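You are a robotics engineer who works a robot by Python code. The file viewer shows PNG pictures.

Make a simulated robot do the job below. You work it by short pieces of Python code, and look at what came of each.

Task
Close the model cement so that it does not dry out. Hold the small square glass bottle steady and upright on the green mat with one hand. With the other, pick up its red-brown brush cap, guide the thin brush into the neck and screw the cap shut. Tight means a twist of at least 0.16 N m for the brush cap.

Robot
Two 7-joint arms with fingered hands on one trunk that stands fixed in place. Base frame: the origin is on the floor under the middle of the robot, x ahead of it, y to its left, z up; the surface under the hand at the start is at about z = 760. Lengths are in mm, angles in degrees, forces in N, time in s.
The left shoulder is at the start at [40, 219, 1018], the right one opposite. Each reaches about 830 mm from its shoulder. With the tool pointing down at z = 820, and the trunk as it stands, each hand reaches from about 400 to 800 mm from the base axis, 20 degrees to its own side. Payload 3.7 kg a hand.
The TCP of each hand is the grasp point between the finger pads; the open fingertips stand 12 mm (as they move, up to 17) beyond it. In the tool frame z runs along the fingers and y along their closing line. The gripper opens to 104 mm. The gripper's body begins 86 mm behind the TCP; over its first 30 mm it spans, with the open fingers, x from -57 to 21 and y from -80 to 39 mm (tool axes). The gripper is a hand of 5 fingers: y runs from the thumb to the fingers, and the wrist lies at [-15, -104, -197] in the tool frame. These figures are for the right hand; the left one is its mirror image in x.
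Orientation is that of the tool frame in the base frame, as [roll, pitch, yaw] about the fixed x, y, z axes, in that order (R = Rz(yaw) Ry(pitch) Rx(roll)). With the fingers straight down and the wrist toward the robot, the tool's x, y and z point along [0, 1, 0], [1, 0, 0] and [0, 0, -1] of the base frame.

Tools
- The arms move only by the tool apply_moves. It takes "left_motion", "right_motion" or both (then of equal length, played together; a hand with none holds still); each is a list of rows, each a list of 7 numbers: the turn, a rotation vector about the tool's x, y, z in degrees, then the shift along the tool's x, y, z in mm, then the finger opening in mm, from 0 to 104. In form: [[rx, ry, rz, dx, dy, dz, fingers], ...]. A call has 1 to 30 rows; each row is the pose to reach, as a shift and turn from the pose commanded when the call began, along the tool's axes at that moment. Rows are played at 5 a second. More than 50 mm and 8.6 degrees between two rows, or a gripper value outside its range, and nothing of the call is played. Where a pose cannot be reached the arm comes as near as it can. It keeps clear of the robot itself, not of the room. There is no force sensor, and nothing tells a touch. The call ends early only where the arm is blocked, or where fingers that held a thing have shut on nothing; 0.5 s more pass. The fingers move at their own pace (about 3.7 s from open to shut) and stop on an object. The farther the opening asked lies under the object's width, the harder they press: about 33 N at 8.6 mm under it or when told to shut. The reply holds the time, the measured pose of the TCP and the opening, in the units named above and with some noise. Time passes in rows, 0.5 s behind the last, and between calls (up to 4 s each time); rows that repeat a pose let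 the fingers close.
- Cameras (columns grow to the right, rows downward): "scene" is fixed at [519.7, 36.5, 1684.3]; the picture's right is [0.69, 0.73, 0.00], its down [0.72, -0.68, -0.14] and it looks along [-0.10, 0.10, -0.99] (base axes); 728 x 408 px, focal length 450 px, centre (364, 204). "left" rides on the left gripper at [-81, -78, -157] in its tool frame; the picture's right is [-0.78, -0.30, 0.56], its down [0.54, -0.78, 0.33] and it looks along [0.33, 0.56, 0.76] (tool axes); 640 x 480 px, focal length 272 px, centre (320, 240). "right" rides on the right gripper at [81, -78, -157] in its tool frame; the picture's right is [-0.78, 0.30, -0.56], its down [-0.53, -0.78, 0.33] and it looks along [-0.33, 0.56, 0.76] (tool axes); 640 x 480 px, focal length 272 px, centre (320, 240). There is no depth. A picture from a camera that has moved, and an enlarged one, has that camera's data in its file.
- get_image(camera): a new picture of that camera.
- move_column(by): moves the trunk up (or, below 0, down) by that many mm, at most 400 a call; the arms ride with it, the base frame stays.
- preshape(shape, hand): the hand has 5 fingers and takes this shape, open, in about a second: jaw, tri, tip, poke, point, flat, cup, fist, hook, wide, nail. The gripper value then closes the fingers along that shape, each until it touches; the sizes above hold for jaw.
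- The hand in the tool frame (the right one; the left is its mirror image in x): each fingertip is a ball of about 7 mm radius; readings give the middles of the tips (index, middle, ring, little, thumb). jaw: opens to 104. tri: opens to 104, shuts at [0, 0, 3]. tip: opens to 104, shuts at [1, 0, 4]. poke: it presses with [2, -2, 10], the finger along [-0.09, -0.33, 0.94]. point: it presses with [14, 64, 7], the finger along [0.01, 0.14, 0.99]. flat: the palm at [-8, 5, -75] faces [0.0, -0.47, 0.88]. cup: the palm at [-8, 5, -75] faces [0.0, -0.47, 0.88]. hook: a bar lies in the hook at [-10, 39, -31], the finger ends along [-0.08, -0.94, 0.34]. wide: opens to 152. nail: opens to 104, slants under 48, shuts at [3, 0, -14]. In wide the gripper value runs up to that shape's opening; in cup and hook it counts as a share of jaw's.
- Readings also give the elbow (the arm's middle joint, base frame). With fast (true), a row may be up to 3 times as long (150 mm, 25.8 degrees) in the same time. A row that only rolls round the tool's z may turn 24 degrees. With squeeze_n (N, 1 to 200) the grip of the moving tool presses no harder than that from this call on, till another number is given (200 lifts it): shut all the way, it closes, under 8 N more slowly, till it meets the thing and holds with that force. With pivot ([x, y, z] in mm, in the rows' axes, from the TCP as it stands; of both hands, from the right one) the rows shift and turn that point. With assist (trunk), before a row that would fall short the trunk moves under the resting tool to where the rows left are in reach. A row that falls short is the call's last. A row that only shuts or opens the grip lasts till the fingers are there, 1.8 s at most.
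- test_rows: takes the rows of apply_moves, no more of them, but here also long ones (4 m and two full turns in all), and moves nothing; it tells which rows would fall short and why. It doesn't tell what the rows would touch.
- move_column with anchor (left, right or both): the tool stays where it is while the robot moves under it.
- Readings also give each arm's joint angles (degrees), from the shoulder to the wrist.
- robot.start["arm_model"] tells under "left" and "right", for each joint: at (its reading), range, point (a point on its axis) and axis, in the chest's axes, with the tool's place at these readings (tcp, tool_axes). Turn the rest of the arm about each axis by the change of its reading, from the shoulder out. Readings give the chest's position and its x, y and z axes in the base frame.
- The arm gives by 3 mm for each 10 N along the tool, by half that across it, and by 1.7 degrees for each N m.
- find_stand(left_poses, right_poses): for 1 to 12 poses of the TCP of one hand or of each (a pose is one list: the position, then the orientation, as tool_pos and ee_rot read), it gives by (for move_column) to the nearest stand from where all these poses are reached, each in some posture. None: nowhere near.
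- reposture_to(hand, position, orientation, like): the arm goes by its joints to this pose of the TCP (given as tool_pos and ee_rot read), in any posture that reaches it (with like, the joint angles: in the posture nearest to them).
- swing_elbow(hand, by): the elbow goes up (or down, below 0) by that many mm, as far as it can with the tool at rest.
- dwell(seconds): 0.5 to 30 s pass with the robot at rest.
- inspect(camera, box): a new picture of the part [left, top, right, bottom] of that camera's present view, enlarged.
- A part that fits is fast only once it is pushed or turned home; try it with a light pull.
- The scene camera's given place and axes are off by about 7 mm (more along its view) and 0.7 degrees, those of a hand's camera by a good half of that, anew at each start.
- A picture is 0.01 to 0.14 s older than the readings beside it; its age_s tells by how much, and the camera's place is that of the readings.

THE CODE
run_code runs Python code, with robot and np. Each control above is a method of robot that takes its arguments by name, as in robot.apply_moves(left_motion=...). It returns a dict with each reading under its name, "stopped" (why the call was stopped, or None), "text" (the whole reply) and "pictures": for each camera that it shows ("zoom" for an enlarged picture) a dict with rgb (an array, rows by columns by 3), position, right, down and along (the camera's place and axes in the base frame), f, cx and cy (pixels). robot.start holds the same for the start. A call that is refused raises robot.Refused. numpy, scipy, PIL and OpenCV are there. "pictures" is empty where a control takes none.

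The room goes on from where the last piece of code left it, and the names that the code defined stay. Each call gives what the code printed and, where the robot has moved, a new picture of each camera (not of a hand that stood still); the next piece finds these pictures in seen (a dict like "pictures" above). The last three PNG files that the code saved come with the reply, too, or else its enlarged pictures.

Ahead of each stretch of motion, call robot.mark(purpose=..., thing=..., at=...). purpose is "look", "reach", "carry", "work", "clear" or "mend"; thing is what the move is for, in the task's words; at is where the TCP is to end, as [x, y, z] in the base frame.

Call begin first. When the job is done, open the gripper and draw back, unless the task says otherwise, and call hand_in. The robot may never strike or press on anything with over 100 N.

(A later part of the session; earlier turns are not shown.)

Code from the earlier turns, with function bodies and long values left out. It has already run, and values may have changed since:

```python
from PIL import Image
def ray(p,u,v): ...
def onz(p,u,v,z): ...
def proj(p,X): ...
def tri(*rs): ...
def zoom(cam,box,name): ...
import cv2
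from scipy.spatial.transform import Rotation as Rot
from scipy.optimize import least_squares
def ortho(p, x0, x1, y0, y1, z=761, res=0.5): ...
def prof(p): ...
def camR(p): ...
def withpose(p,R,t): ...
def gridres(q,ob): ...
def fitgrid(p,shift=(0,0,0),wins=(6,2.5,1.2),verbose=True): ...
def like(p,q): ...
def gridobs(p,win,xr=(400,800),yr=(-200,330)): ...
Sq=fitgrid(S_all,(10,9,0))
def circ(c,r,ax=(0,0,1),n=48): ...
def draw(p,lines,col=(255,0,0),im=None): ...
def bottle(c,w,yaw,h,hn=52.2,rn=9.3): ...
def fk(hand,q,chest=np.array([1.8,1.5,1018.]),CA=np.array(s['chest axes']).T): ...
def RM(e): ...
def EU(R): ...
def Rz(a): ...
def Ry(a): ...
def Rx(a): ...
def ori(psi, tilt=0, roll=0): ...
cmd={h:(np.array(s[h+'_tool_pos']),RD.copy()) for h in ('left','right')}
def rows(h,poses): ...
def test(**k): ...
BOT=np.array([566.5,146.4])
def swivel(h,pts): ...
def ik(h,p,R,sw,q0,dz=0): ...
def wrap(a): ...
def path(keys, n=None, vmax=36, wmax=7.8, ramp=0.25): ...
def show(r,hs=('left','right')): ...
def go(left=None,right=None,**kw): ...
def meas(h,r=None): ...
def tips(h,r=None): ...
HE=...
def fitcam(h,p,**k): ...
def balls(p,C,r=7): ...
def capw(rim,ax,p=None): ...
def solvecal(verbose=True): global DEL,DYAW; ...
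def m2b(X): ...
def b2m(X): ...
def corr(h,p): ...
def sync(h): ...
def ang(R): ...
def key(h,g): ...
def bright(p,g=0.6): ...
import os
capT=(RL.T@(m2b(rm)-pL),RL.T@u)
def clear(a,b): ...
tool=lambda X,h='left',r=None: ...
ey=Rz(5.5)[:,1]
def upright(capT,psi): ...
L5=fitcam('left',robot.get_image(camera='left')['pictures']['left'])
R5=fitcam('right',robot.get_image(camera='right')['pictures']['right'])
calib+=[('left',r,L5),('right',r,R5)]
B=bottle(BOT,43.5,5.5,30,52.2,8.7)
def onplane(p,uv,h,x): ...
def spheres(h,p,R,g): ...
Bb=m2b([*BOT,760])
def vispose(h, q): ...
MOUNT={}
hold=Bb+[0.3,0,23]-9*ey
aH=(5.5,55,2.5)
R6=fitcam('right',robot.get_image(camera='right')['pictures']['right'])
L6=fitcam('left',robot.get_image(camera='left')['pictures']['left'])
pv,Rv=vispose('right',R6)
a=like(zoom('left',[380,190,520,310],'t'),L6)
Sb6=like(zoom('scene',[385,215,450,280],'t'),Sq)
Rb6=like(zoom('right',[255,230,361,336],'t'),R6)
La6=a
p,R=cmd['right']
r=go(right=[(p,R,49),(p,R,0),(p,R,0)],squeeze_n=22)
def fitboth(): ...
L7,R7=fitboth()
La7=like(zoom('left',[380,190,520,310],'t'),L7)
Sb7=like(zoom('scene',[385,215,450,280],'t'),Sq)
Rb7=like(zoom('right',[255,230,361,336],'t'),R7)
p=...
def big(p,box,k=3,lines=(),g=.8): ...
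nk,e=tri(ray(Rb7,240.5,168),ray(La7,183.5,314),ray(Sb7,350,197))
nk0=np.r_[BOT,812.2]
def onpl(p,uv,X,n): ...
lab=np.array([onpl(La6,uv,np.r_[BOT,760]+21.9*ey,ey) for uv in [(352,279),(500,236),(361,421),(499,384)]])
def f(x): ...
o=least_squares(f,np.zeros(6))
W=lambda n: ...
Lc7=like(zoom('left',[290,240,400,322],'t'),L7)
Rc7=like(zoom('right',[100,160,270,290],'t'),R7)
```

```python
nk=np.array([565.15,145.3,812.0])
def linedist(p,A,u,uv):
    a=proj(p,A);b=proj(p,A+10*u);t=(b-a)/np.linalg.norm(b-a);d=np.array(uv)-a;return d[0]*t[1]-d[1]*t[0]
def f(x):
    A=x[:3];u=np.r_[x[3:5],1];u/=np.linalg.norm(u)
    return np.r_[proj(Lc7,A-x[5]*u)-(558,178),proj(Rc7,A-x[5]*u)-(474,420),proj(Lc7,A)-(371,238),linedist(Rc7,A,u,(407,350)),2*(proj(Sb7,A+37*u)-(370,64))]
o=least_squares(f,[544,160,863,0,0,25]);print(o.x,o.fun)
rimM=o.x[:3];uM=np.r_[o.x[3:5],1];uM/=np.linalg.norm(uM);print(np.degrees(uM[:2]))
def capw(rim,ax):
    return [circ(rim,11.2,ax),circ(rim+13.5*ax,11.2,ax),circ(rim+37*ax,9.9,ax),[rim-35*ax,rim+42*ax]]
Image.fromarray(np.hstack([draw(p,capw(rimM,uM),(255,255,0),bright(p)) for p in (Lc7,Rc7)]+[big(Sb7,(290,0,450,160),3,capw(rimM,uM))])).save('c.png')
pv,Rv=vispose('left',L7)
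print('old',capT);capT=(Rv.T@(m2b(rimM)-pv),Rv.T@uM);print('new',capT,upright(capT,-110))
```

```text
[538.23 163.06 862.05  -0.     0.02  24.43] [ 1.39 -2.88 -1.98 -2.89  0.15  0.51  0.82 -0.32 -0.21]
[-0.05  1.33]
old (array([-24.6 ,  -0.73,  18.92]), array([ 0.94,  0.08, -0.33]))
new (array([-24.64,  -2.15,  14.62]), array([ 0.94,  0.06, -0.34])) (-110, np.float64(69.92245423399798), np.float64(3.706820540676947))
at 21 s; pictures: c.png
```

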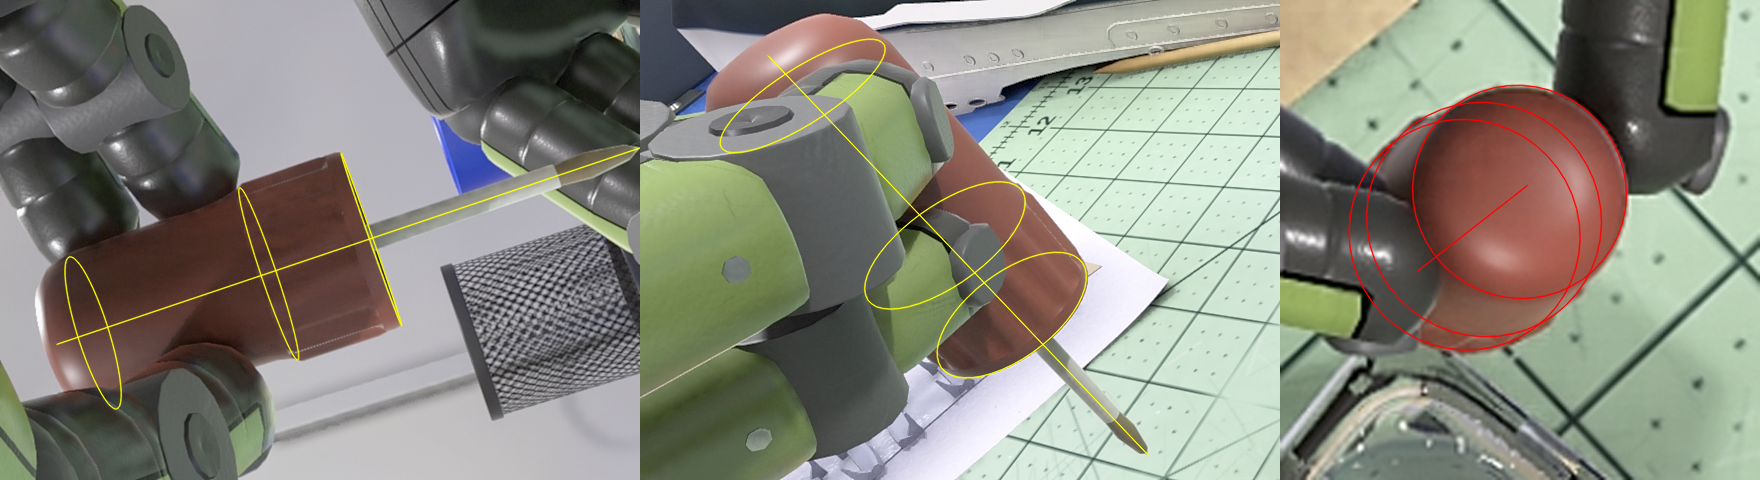

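```python
cmd['left']=(pv,Rv)
NK=m2b(nk);print(NK)
aL=upright(capT,-100);RU=ori(*aL)
at=lambda h,R=None:NK+[0,0,h]-(RU if R is None else R)@capT[0]
Pl=path([key('left',0)+[0],[*at(42),*aL,0,.5],[*at(30),*aL,0,.65],[*at(5),*aL,0,1]],n=13,ramp=0.25)
for q in Pl: print(q[0]+q[1]@(capT[0]-35*capT[1])-NK,clear((q[0],q[1],17),(*vispose('right',R7),37)))
robot.mark(purpose='carry',thing='brush cap',at=[float(v) for v in at(-5)])
r=go(left=Pl)
def look(lbox=(285,225,425,330),rbox=(205,195,345,300),sbox=(385,215,450,280),wire=True):
    global Lf,Rf,Lz,Rzm,Sz,pv,Rv,rimM,uM
    Lf,Rf=fitboth();pv,Rv=vispose('left',Lf)
    Lz=like(zoom('left',lbox,'t'),Lf);Rzm=like(zoom('right',rbox,'t'),Rf);Sz=like(zoom('scene',sbox,'t'),Sq);os.remove('t.png')
    rimM=b2m(pv+Rv@capT[0]);uM=Rv@capT[1]
    print('left vis',pv,ang(Rv),'vs cmd',pv-cmd['left'][0],'| rim-neck',rimM-nk,'tilt',np.degrees(uM[:2]))
    pr,Rr=vispose('right',Rf);print('right vis',pr,ang(Rr))
    for n,p in zip('abc',(Lz,Rzm,Sz)):
        im=bright(p,.7)
        Image.fromarray(np.hstack([im,draw(p,W(nk),(0,255,255),draw(p,capw(rimM,uM),(255,255,0),im.copy()))]) if wire else im).save(n+'.png')
look()
```

```text
[564.58 143.09 813.77]
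[-24.2   15.28  15.02] (60.1, (21, 14))
[-19.12  12.1   14.78] (56.3, (21, 14))
[-12.41   7.88  14.01] (51.5, (21, 14))
[-6.57  4.18 12.64] (47.5, (21, 14))
[-2.45  1.56 10.75] (44.4, (21, 14))
[-0.28  0.18  8.36] (41.7, (21, 14))
[0.   0.   4.31] (38.2, (21, 14))
[ 0.    0.   -4.25] (31.3, (21, 14))
[  0.     0.   -11.34] (25.9, (21, 14))
[  0.     0.   -18.18] (21.1, (21, 14))
[  0.     0.   -24.24] (17.4, (21, 14))
[  0.     0.   -28.12] (15.2, (21, 14))
[  0.   0. -30.] (14.3, (21, 14))
t 24.3 stopped None
left [560.1, 145.7, 846.5] [170.1, -69.8, -0.8] gap 16.8 | err [ 0.76  2.02 -0.51] [ 0.27 -0.2  -0.09]
  tips [[-7.9, 15.5, 3.8], [8.0, 17.2, 3.8], [25.2, -4.4, -66.1], [37.2, -4.8, -69.7], [-0.7, -14.7, 3.1]] q [30.3, 45.6, -28.5, 111.2, 76.8, -36.4, -94.1] elbow [168.7, 439.8, 827.8]
right [566.4, 137.5, 784.7] [175.7, -54.7, 98.8] gap 36.2 | err [-1.79  2.17  0.53] [-0.22 -0.   -0.22]
  tips [[8.6, 23.9, 3.3], [-9.4, 24.7, 4.2], [-25.6, -4.0, -66.4], [-36.7, -5.0, -71.7], [-0.2, -26.9, 2.5]] q [57.4, 15.0, -67.1, 81.9, -133.7, 33.2, -103.3] elbow [307.0, -283.0, 855.7]
chest [2.2, 0.7, 1017.9]
209 med res 0.051 drot [0.11 0.03 0.07] dt [-0.15  0.21  0.27] | in cam [-0.03  0.11  0.07] [-0.26  0.15 -0.23]
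468 med res 0.049 drot [ 0.09  0.02 -0.02] dt [-0.09 -0.57  0.14] | in cam [ 0.02 -0.06  0.07] [ 0.41  0.04 -0.42]
left vis [559.84 144.12 847.33] [-100.13   70.05    3.66] vs cmd [0.51 0.44 0.32] | rim-neck [0.57 0.44 5.33] tilt [-0.13 -0.02]
right vis [567.56 135.67 783.97] [ 5.41 54.79  2.43]
at 24 s; pictures: scene, left, a.png, b.png, c.png
```

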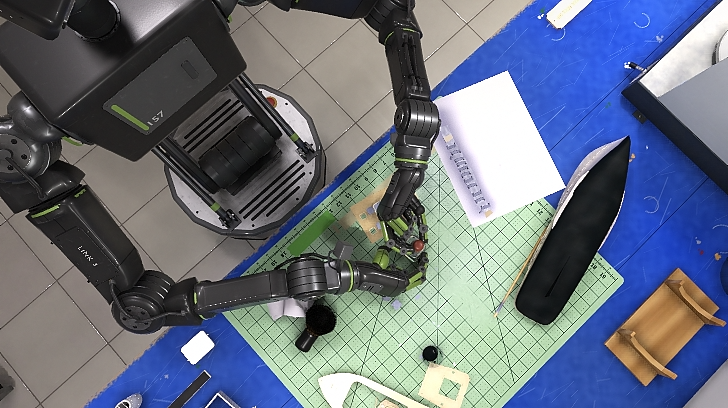

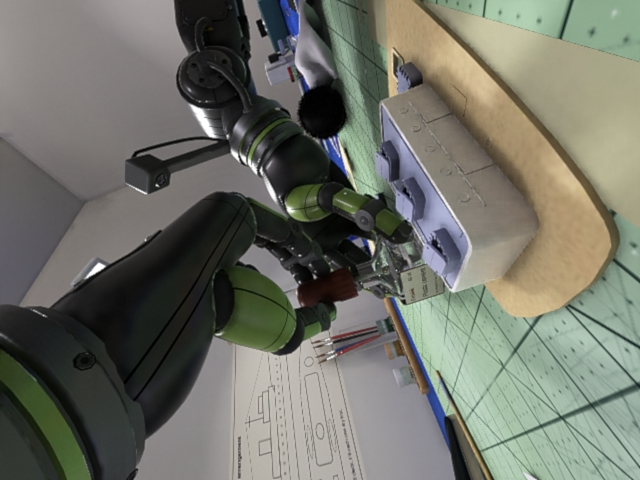

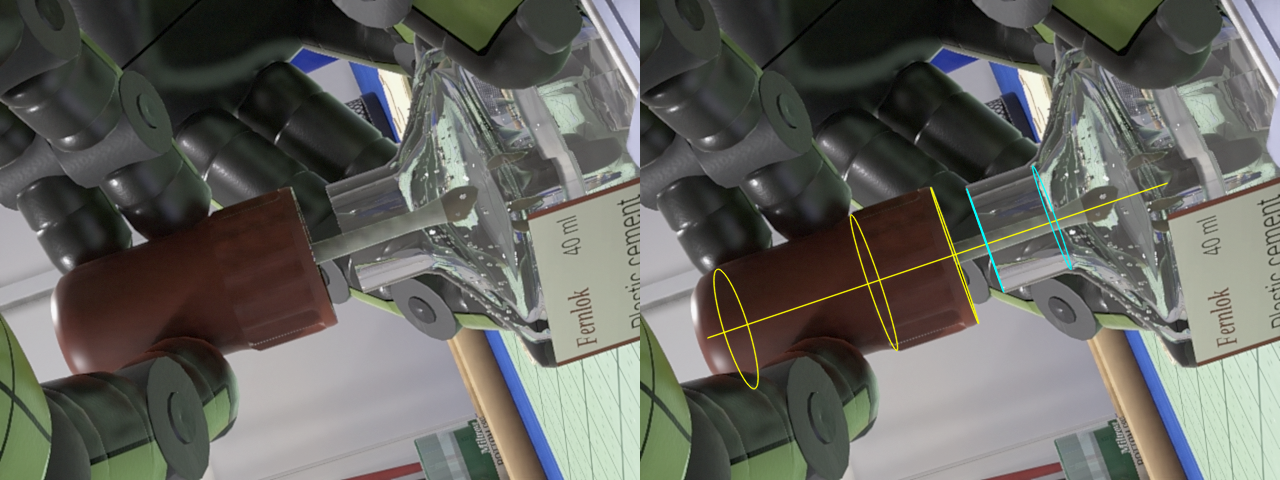

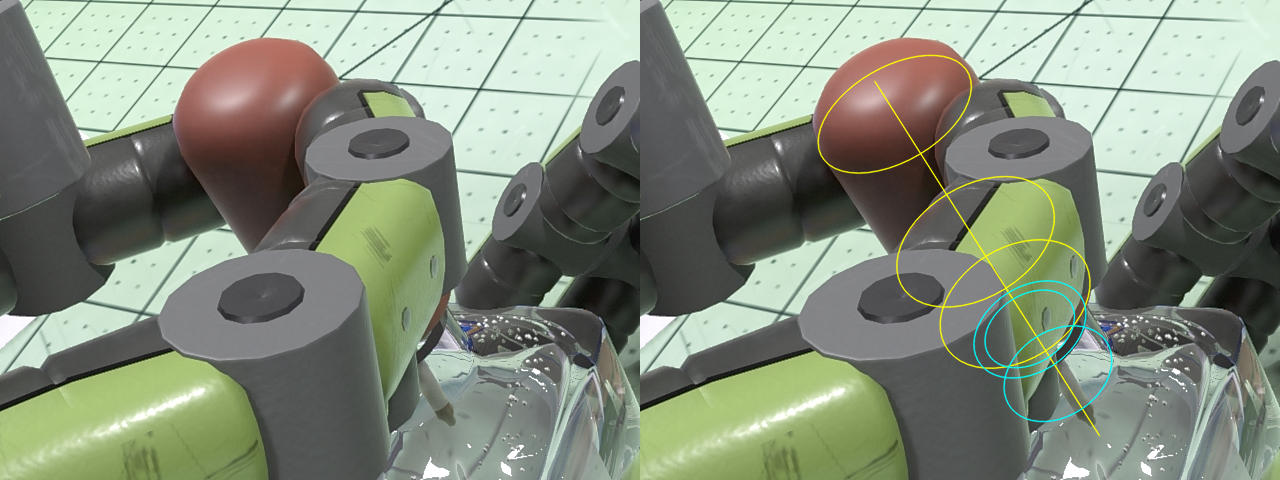

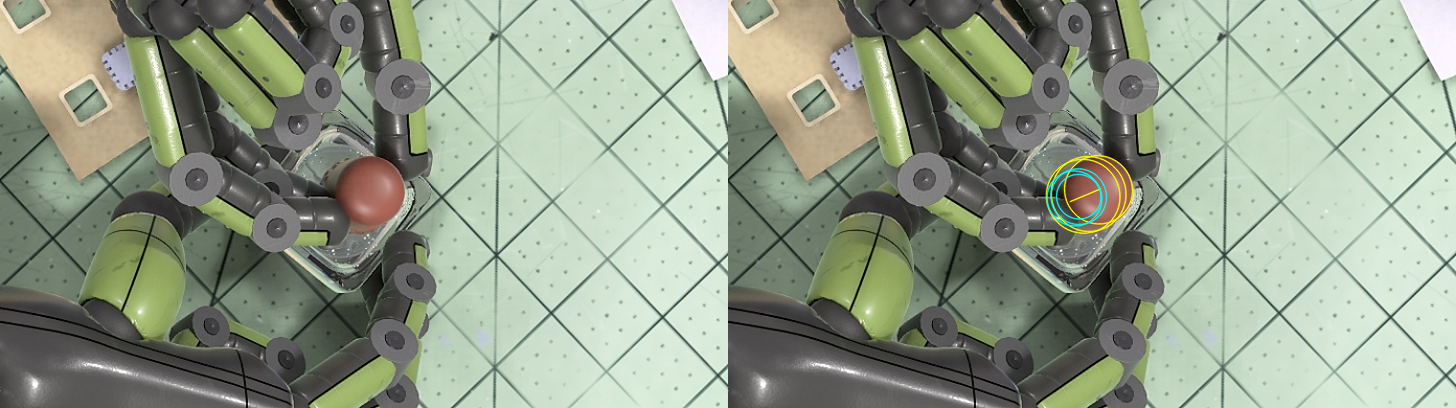

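```python
cmd['left']=(pv,Rv)
r=go(left=[(at(h),RU,0) for h in (3,0,-3,-5.5)])
look()
```

```text
t 25.6 stopped None
left [559.4, 142.9, 840.1] [169.3, -70.2, 0.0] gap 16.8 | err [ 0.06 -0.78  3.59] [-0.   -0.6  -0.04]
  tips [[-8.7, 15.3, 4.5], [8.8, 17.7, 4.2], [25.2, -4.4, -66.1], [37.2, -4.8, -69.7], [0.7, -12.3, 2.2]] q [29.2, 45.4, -28.7, 110.8, 77.0, -35.1, -95.5] elbow [169.4, 438.7, 823.7]
right [566.3, 137.4, 784.8] [175.6, -54.8, 99.0] gap 35.2 | err [-1.89  2.07  0.63] [-0.12 -0.05 -0.1 ]
  tips [[8.6, 23.9, 3.3], [-9.4, 24.7, 4.2], [-25.6, -4.0, -66.4], [-36.7, -5.0, -71.7], [-0.2, -26.9, 2.5]] q [57.4, 15.0, -67.1, 81.7, -133.7, 33.1, -103.3] elbow [306.3, -283.1, 857.1]
chest [1.4, -0.1, 1017.4]
194 med res 0.055 drot [ 0.08  0.07 -0.12] dt [-0.64 -1.01 -1.19] | in cam [ 0.15  0.06 -0.01] [ 0.74 -1.52  0.11]
502 med res 0.054 drot [ 0.09  0.02 -0.02] dt [-0.14 -0.43  0.1 ] | in cam [ 0.02 -0.06  0.07] [ 0.29  0.09 -0.35]
left vis [558.86 142.56 840.4 ] [-100.16   70.44    3.76] vs cmd [-0.47 -1.12  3.89] | rim-neck [-0.23 -1.2  -1.56] tilt [-0.5   0.14]
right vis [567.43 135.6  783.98] [ 5.39 54.8   2.46]
at 26 s; pictures: scene, left, a.png, b.png, c.png
```

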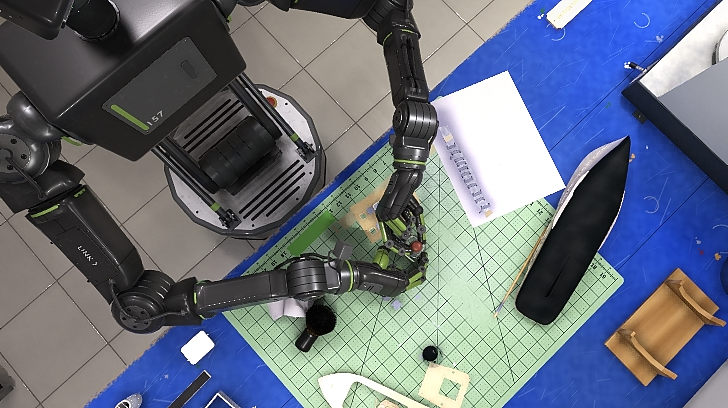

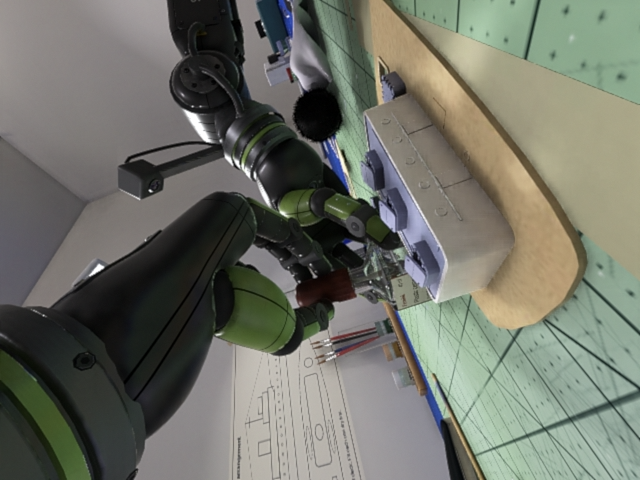

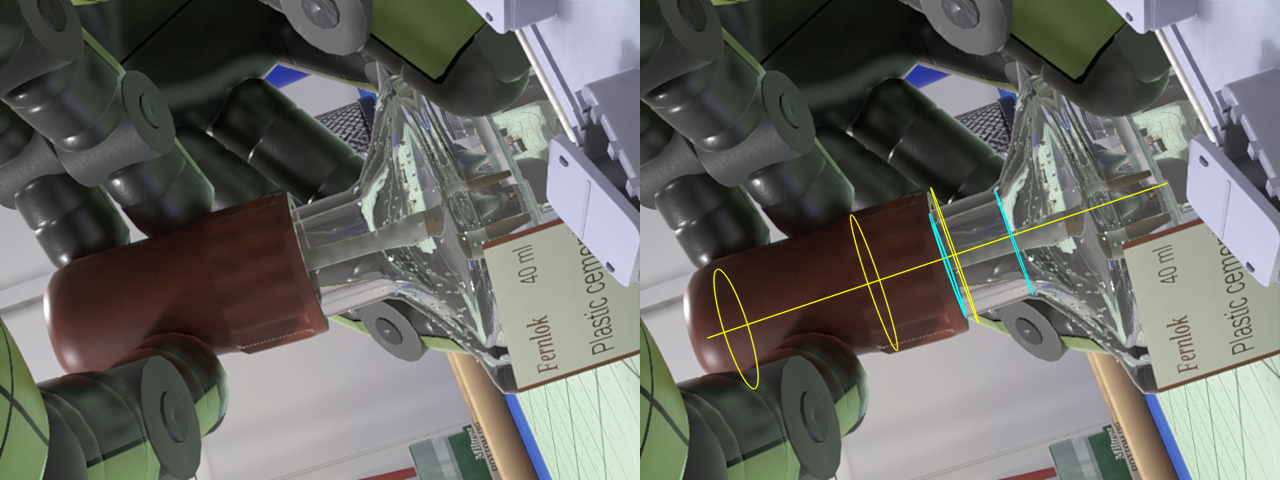

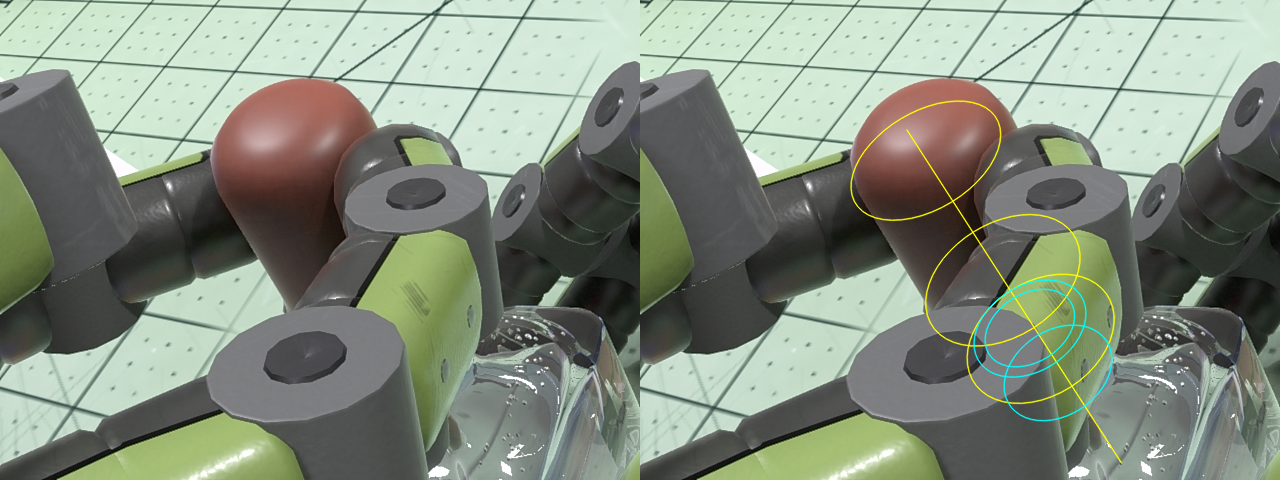

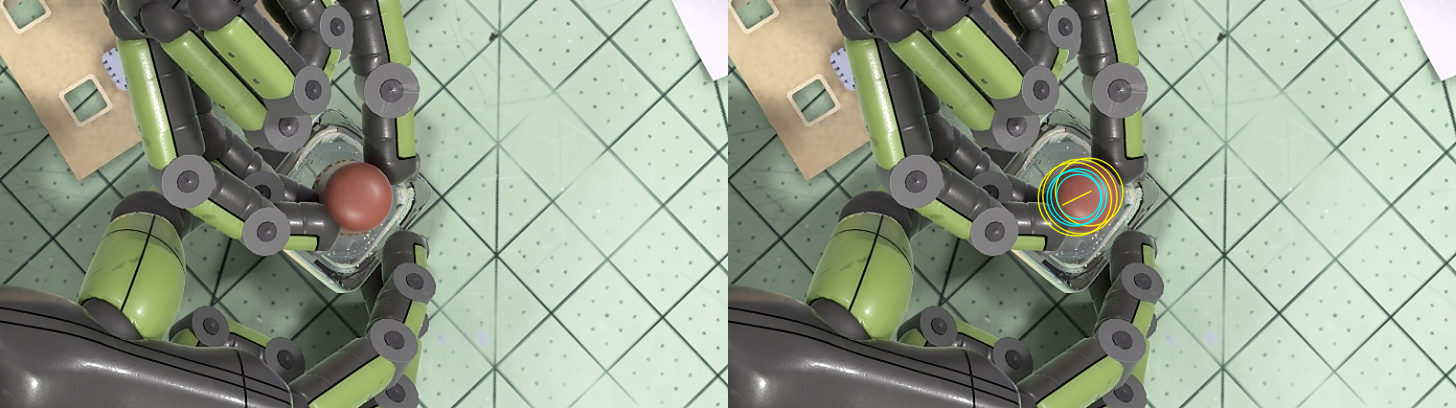

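```python
a=like(zoom('left',[305,243,411,323],'t'),Lf);os.remove('t.png')
Image.fromarray(big(a,(180,100,480,380),4,g=.6)).save('a.png')
Image.fromarray(big(Sz,(290,130,430,270),5,[circ(nk,11.2),circ(nk+[0,0,37],9.9)])).save('b.png')
Image.fromarray(big(Lc7,(300,130,460,350),4,g=.5)).save('c.png')
```

```text
at 26 s; pictures: a.png, b.png, c.png
```

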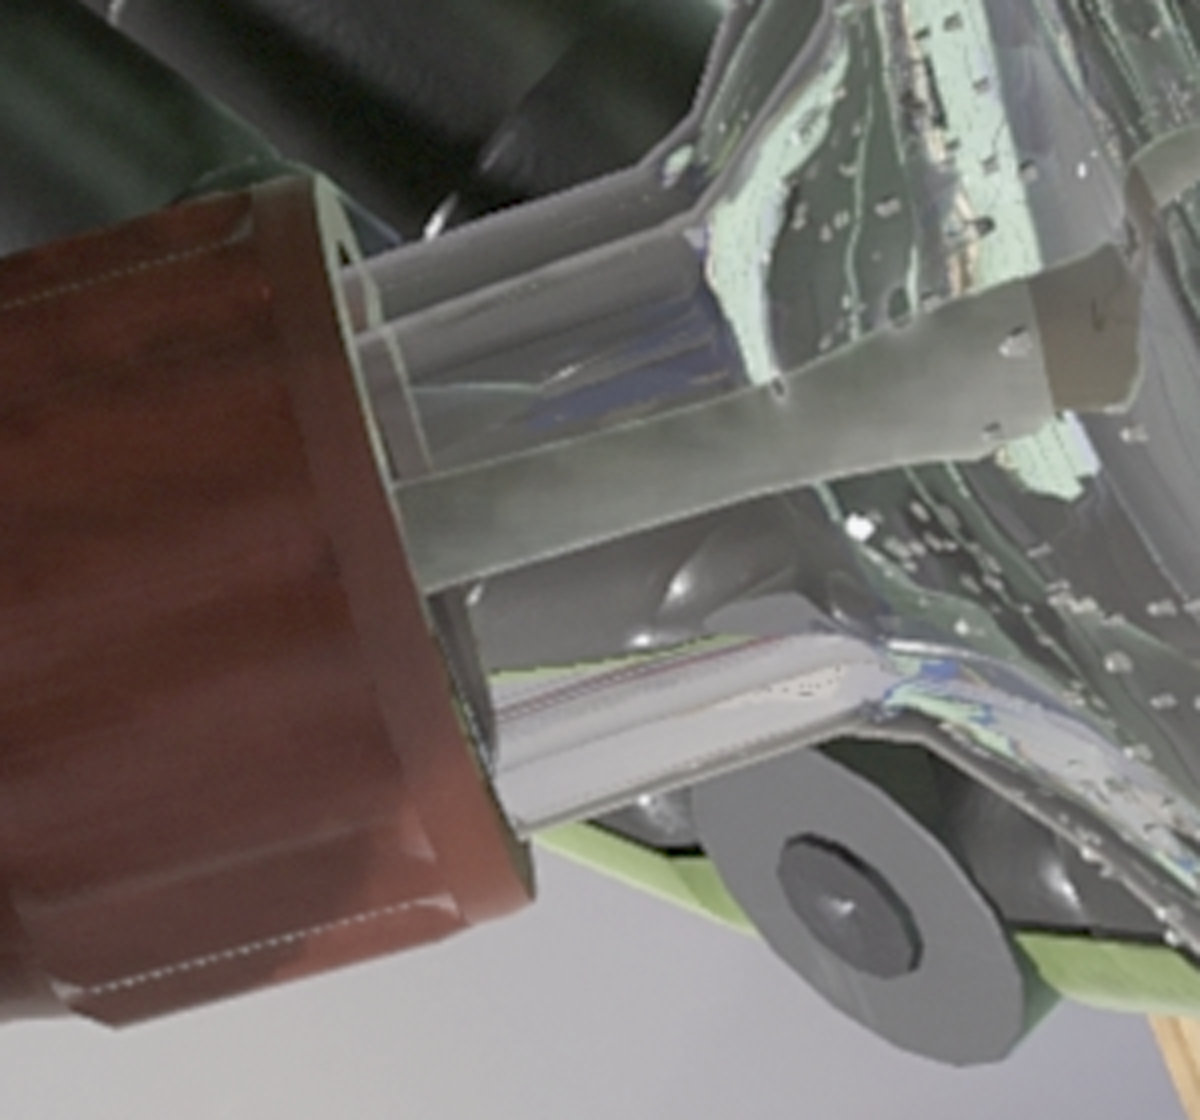

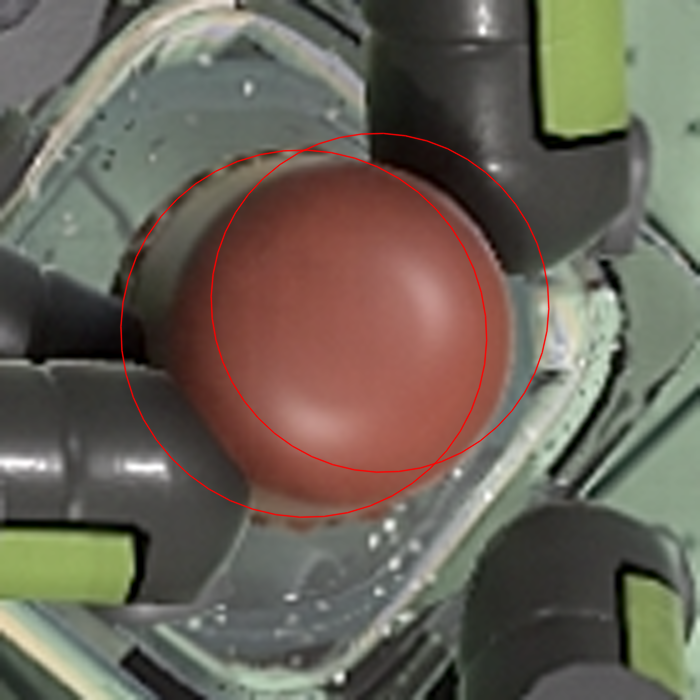

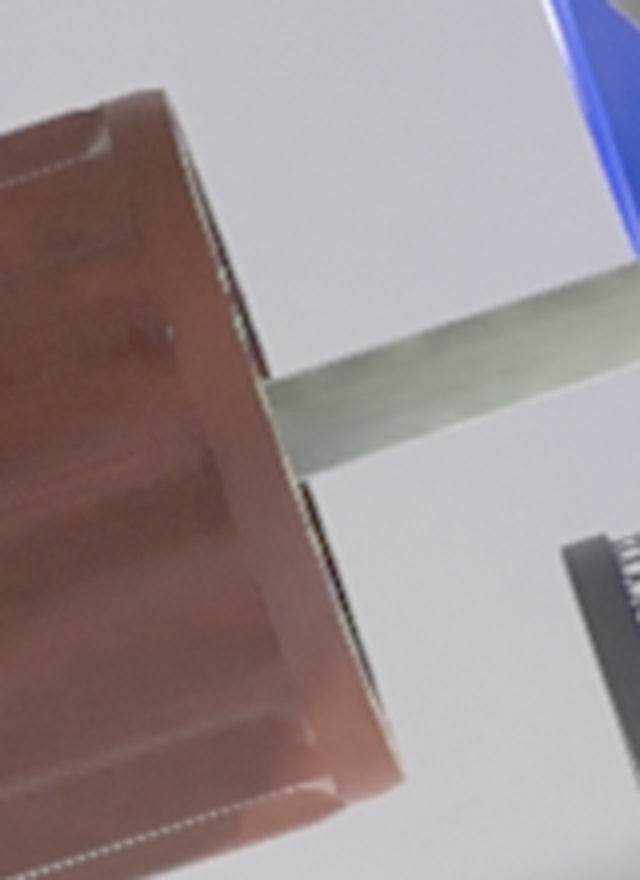

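```python
off=np.array([0.0,0.7,0])
r=go(left=[(at(-2.5)+0.3*off,RU,0),(at(-1.0)+off,RU,0)])
look(lbox=(290,235,400,318))
Image.fromarray(np.hstack([big(Lz,(0,60,520,460),2,g=.6),big(Sz,(280,120,440,280),5,[circ(nk,11.2),circ(nk+[0,0,37],9.9)])])).save('a.png');os.remove('b.png');os.remove('c.png')
```

```text
t 26.5 stopped None
left [560.4, 144.8, 841.2] [170.0, -69.8, -0.7] gap 17.6 | err [1.06 0.42 0.19] [ 0.24 -0.2  -0.09]
  tips [[-8.7, 15.3, 4.5], [9.3, 16.9, 4.3], [25.2, -4.4, -66.1], [37.2, -4.8, -69.7], [-1.9, -14.1, 1.6]] q [29.6, 45.6, -28.7, 110.9, 77.1, -35.7, -94.9] elbow [167.2, 440.1, 827.8]
right [566.5, 137.3, 784.8] [175.8, -54.8, 98.9] gap 34.5 | err [-1.69  1.97  0.63] [-0.13  0.07 -0.04]
  tips [[8.6, 23.9, 3.3], [-9.4, 24.7, 4.2], [-25.6, -4.0, -66.4], [-36.7, -5.0, -71.7], [-0.4, -25.8, 3.0]] q [57.4, 15.0, -67.1, 81.8, -133.7, 33.2, -103.3] elbow [305.9, -284.6, 858.5]
chest [1.9, 1.8, 1017.3]
198 med res 0.055 drot [-0.1   0.    0.03] dt [ 0.18 -0.05 -0.39] | in cam [-0.06 -0.06 -0.07] [ 0.41 -0.06  0.13]
507 med res 0.052 drot [ 0.09  0.03 -0.01] dt [-0.05 -0.53  0.2 ] | in cam [ 0.02 -0.06  0.07] [ 0.38 -0.04 -0.41]
left vis [559.53 144.24 841.51] [-100.1    69.99    3.67] vs cmd [ 0.2  -0.15  0.5 ] | rim-neck [ 0.23  0.56 -0.49] tilt [-0.07 -0.02]
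right vis [567.65 135.51 784.09] [ 5.41 54.8   2.4 ]
at 26 s; pictures: scene, a.png
```

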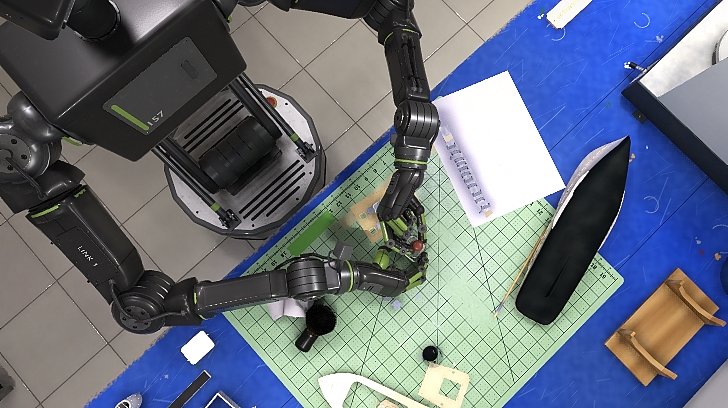

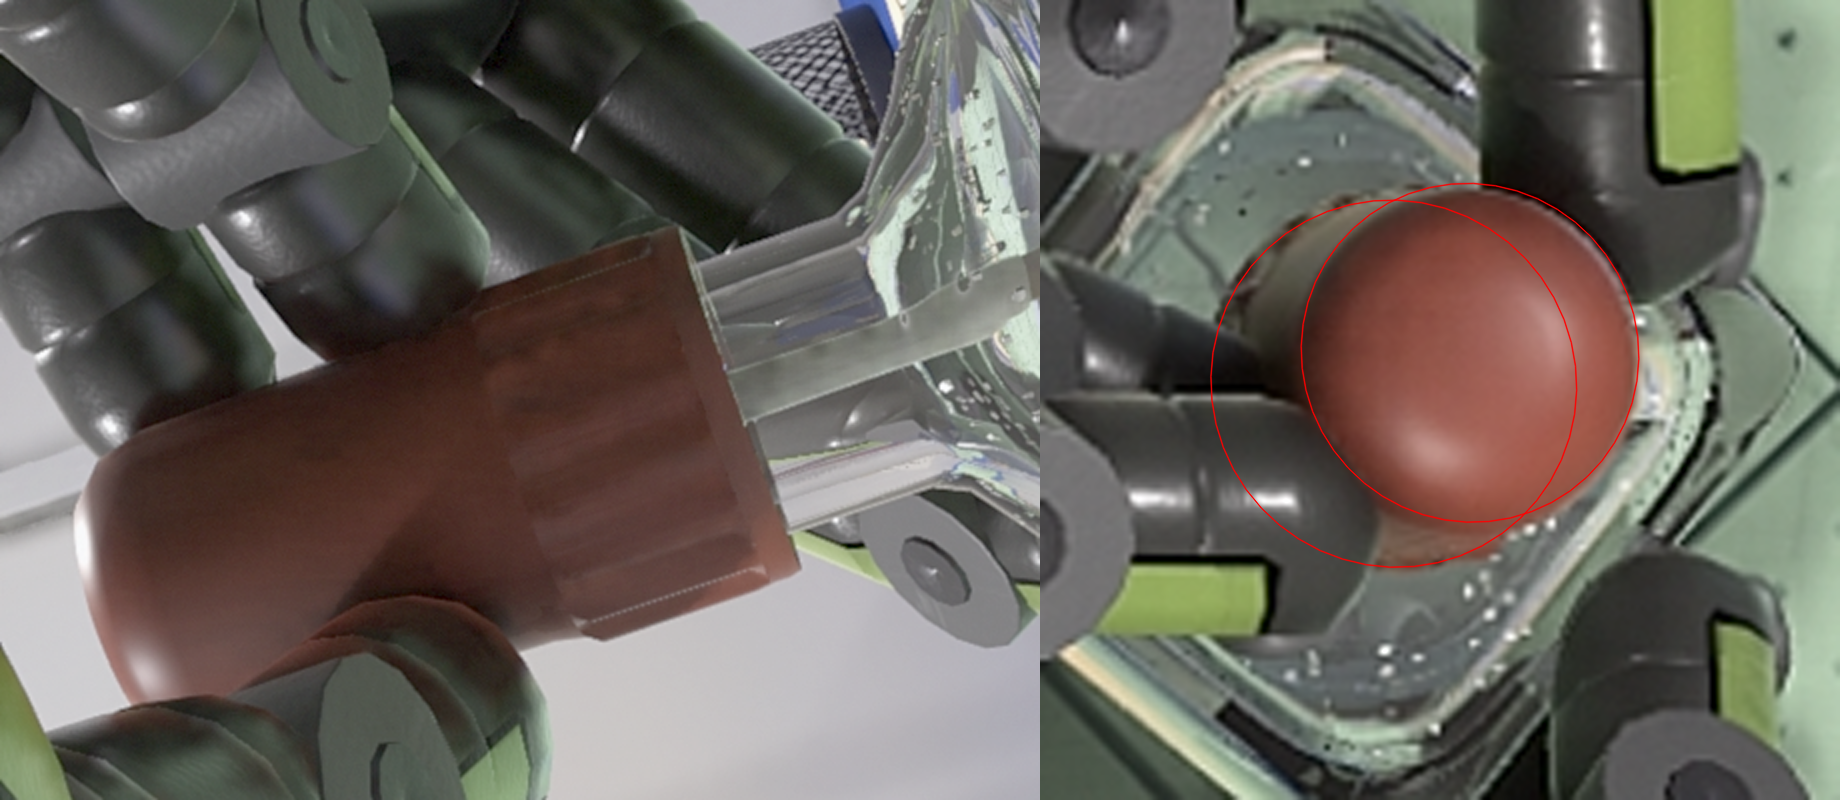

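```python
off=np.array([0.0,0.65,0])
r=go(left=[(at(-2.5)+off,RU,0),(at(-4.0)+off,RU,0)])
def look2(h=0):
    look(lbox=(290,235,400,318))
    Image.fromarray(np.hstack([big(Lz,(0,60,520,460),2,[circ(nk-[0,0,k],8.7) for k in (0,5,10)],g=.6),big(Sz,(280,120,440,280),5,[circ(nk+[0,0,h],11.2),circ(nk+[0,0,37+h],9.9)])])).save('a.png');os.remove('b.png');os.remove('c.png')
look2(-4)
```

```text
t 27.2 stopped None
left [560.0, 145.9, 839.3] [169.6, -69.9, -0.4] gap 18.1 | err [0.66 1.57 1.29] [ 0.1  -0.3  -0.16]
  tips [[-7.9, 15.1, 4.1], [9.3, 16.9, 4.3], [25.2, -4.4, -66.1], [37.2, -4.8, -69.7], [-1.9, -14.1, 1.6]] q [29.3, 45.5, -28.8, 110.6, 77.2, -35.3, -95.6] elbow [168.0, 436.1, 827.2]
right [566.5, 137.3, 784.8] [175.9, -54.8, 98.8] gap 34.5 | err [-1.69  1.97  0.63] [-0.14  0.12 -0.06]
  tips [[8.6, 23.9, 3.3], [-9.4, 24.7, 4.2], [-25.6, -4.0, -66.4], [-36.7, -5.0, -71.7], [-0.4, -25.8, 3.0]] q [57.4, 15.1, -67.1, 81.9, -133.7, 33.2, -103.3] elbow [305.9, -284.6, 858.5]
chest [1.9, 1.9, 1017.4]
190 med res 0.053 drot [ 0.01  0.01 -0.01] dt [ 0.52 -0.41 -0.3 ] | in cam [ 0.01  0.01 -0.  ] [ 0.35 -0.07  0.63]
512 med res 0.053 drot [ 0.09  0.03 -0.01] dt [-0.12 -0.51  0.14] | in cam [ 0.02 -0.06  0.07] [ 0.35  0.05 -0.41]
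left vis [559.84 144.15 838.16] [-100.11   70.07    3.61] vs cmd [ 0.5  -0.19  0.16] | rim-neck [ 0.58  0.49 -3.83] tilt [-0.16 -0.07]
right vis [567.6  135.47 784.08] [ 5.4  54.82  2.41]
at 27 s; pictures: scene, left, a.png
```

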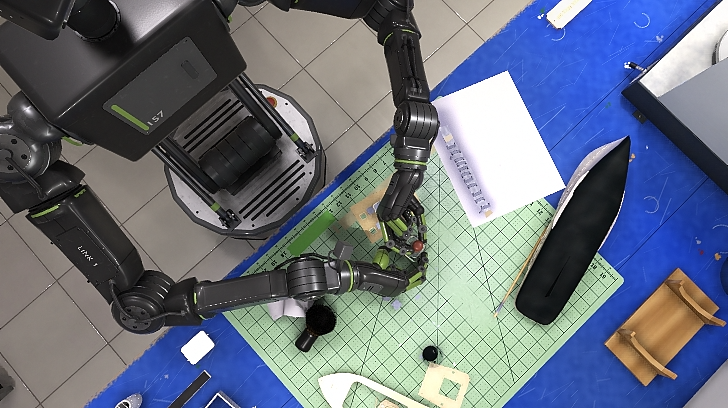

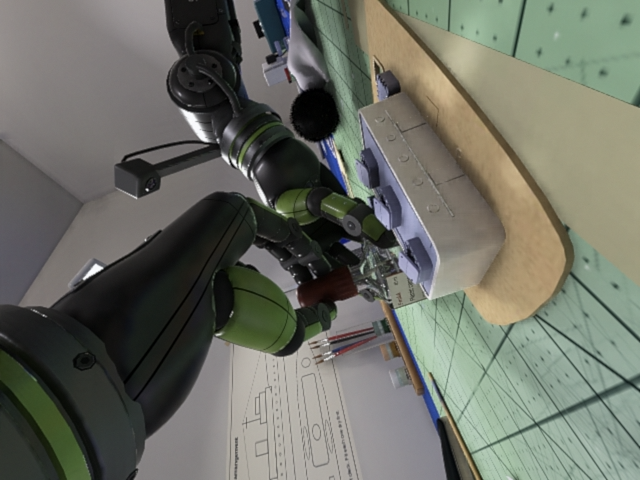

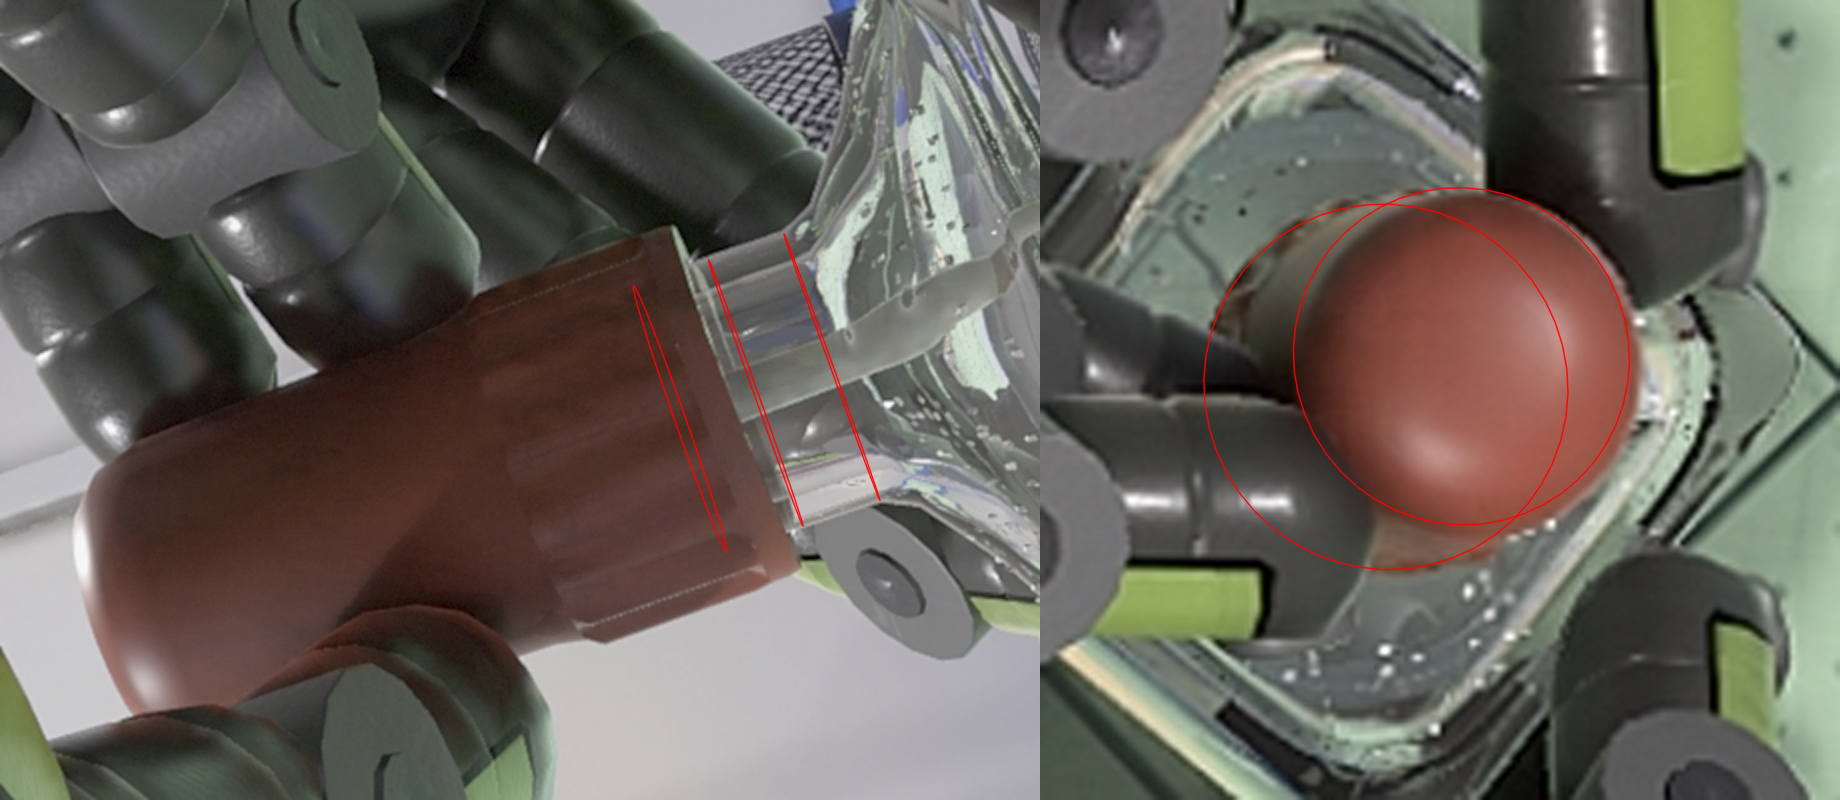

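```python
off=np.array([-0.45,0.65,0])
r=go(left=[(at(-5.5)+off,RU,0),(at(-7.0)+off,RU,0)])
look2(-7)
```

```text
t 27.9 stopped None
left [560.7, 144.6, 834.7] [169.7, -69.9, -0.4] gap 17.8 | err [ 1.81  0.27 -0.31] [ 0.13 -0.3  -0.07]
  tips [[-7.9, 15.1, 4.1], [9.3, 16.9, 4.3], [25.2, -4.4, -66.1], [37.2, -4.8, -69.7], [-0.8, -14.3, 1.9]] q [28.9, 45.5, -28.9, 110.6, 77.1, -35.0, -95.9] elbow [164.7, 437.3, 823.9]
right [566.5, 137.3, 784.8] [175.9, -54.8, 98.8] gap 34.5 | err [-1.69  1.97  0.63] [-0.14  0.12 -0.06]
  tips [[8.6, 23.9, 3.3], [-9.4, 24.7, 4.2], [-25.6, -4.0, -66.4], [-36.7, -5.0, -71.7], [-0.4, -25.8, 3.0]] q [57.4, 15.0, -67.1, 81.9, -133.7, 33.2, -103.3] elbow [305.9, -284.6, 858.5]
chest [1.9, 1.8, 1017.4]
193 med res 0.057 drot [ 0.06  0.07 -0.08] dt [-1.27  0.33 -0.57] | in cam [ 0.1   0.06 -0.01] [ 0.23 -0.75 -1.2 ]
519 med res 0.052 drot [ 0.09  0.02 -0.01] dt [-0.11 -0.51  0.14] | in cam [ 0.02 -0.06  0.07] [ 0.35  0.05 -0.4 ]
left vis [559.06 143.58 835.12] [-100.1    70.04    3.62] vs cmd [ 0.17 -0.76  0.11] | rim-neck [-0.21 -0.09 -6.88] tilt [-0.13 -0.06]
right vis [567.6  135.46 784.06] [ 5.4  54.81  2.41]
at 28 s; pictures: scene, left, a.png
```

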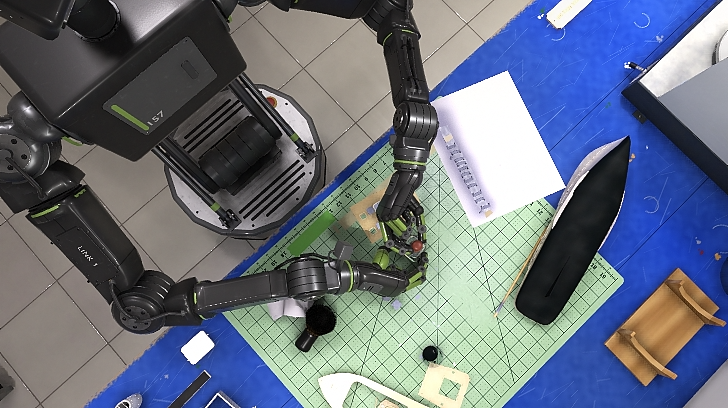

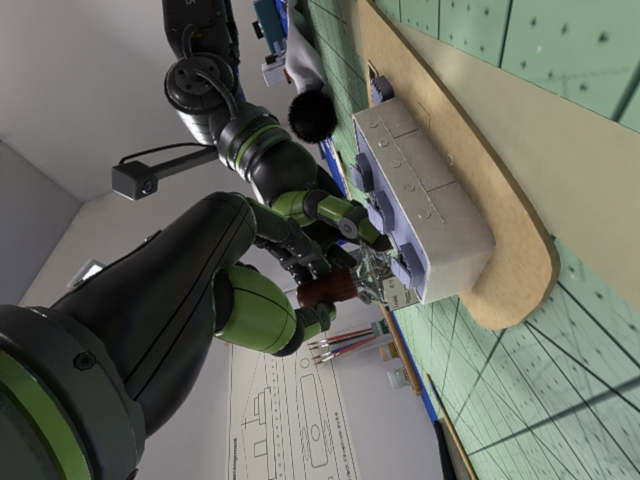

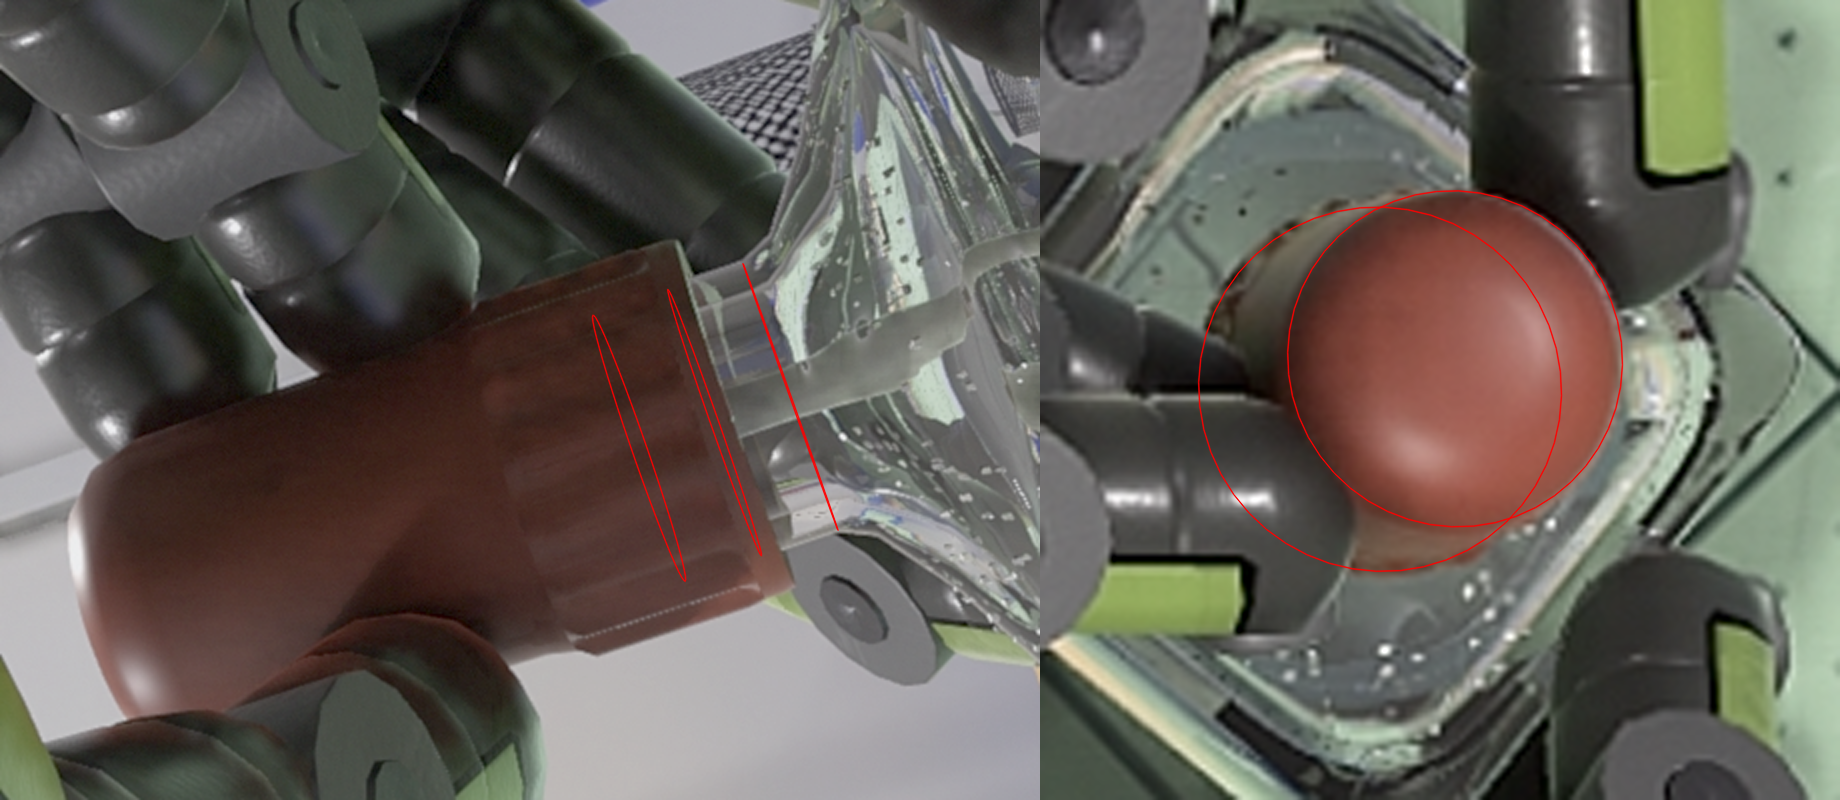

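```python
off=np.array([-0.2,0.4,0])
def side(psi,h):
    R=ori(psi,aL[1],aL[2]);return (at(h,R)+off,R,0)
Pl=[side(a_,h) for a_,h in zip([-102,-106,-112,-119,-126,-133,-139,-143,-145],[-7.5,-7.8,-7.9,-8,-8.05,-8.1,-8.15,-8.2,-8.2])]
print([clear((q[0],q[1],17),(*vispose('right',Rf),35))[0] for q in Pl])
t=test(left=Pl)
if 'every row' in t['text']:
    robot.mark(purpose='work',thing='brush cap',at=[float(v) for v in Pl[-1][0]])
    Lz_before=Lz
    r=go(left=Pl)
    look2(-7)
```

```text
[10.0, 11.6, 13.3, 15.9, 18.7, 20.2, 21.1, 21.9, 22.1]
every row is in reach
left fingertips at the last pose, as now bent (base frame): [[550.0, 139.0, 826.0], [552.0, 134.0, 842.0], [537.0, 196.0, 880.0], [538.0, 197.0, 892.0], [574.0, 156.0, 832.0]]
t 30.2 stopped None
left [562.2, 148.8, 835.3] [169.2, -69.4, -44.6] gap 16.6 | err [1.11 1.18 1.49] [0.11 0.17 0.26]
  tips [[-8.9, 14.7, 4.4], [8.7, 17.5, 4.0], [25.2, -4.4, -66.1], [37.2, -4.8, -69.7], [-0.8, -14.3, 1.9]] q [50.4, 33.6, -29.6, 65.2, 120.6, -89.2, -150.9] elbow [258.8, 387.9, 858.3]
right [566.4, 137.6, 784.8] [175.8, -54.9, 98.9] gap 33.6 | err [-1.79  2.27  0.63] [-0.04  0.08 -0.04]
  tips [[9.4, 23.2, 4.0], [-9.1, 24.4, 4.0], [-25.6, -4.0, -66.4], [-36.7, -5.0, -71.7], [-0.1, -27.2, 3.1]] q [57.3, 15.0, -67.1, 82.0, -134.0, 33.3, -103.1] elbow [305.9, -284.6, 858.5]
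chest [1.7, 2.0, 1017.3]
226 med res 0.046 drot [-0.05 -0.09 -0.05] dt [ 0.46  0.6  -0.13] | in cam [ 0.03 -0.07  0.08] [ 0.24  0.43 -0.59]
591 med res 0.048 drot [ 0.09  0.03 -0.02] dt [-0.06 -0.52  0.16] | in cam [ 0.01 -0.06  0.08] [ 0.38 -0.   -0.4 ]
left vis [561.14 148.09 834.44] [-144.78   69.64    3.93] vs cmd [0.05 0.47 0.63] | rim-neck [-0.3   0.93 -7.59] tilt [ 0.34 -0.11]
right vis [567.56 135.7  784.07] [ 5.38 54.81  2.4 ]
at 30 s; pictures: scene, left, a.png
```

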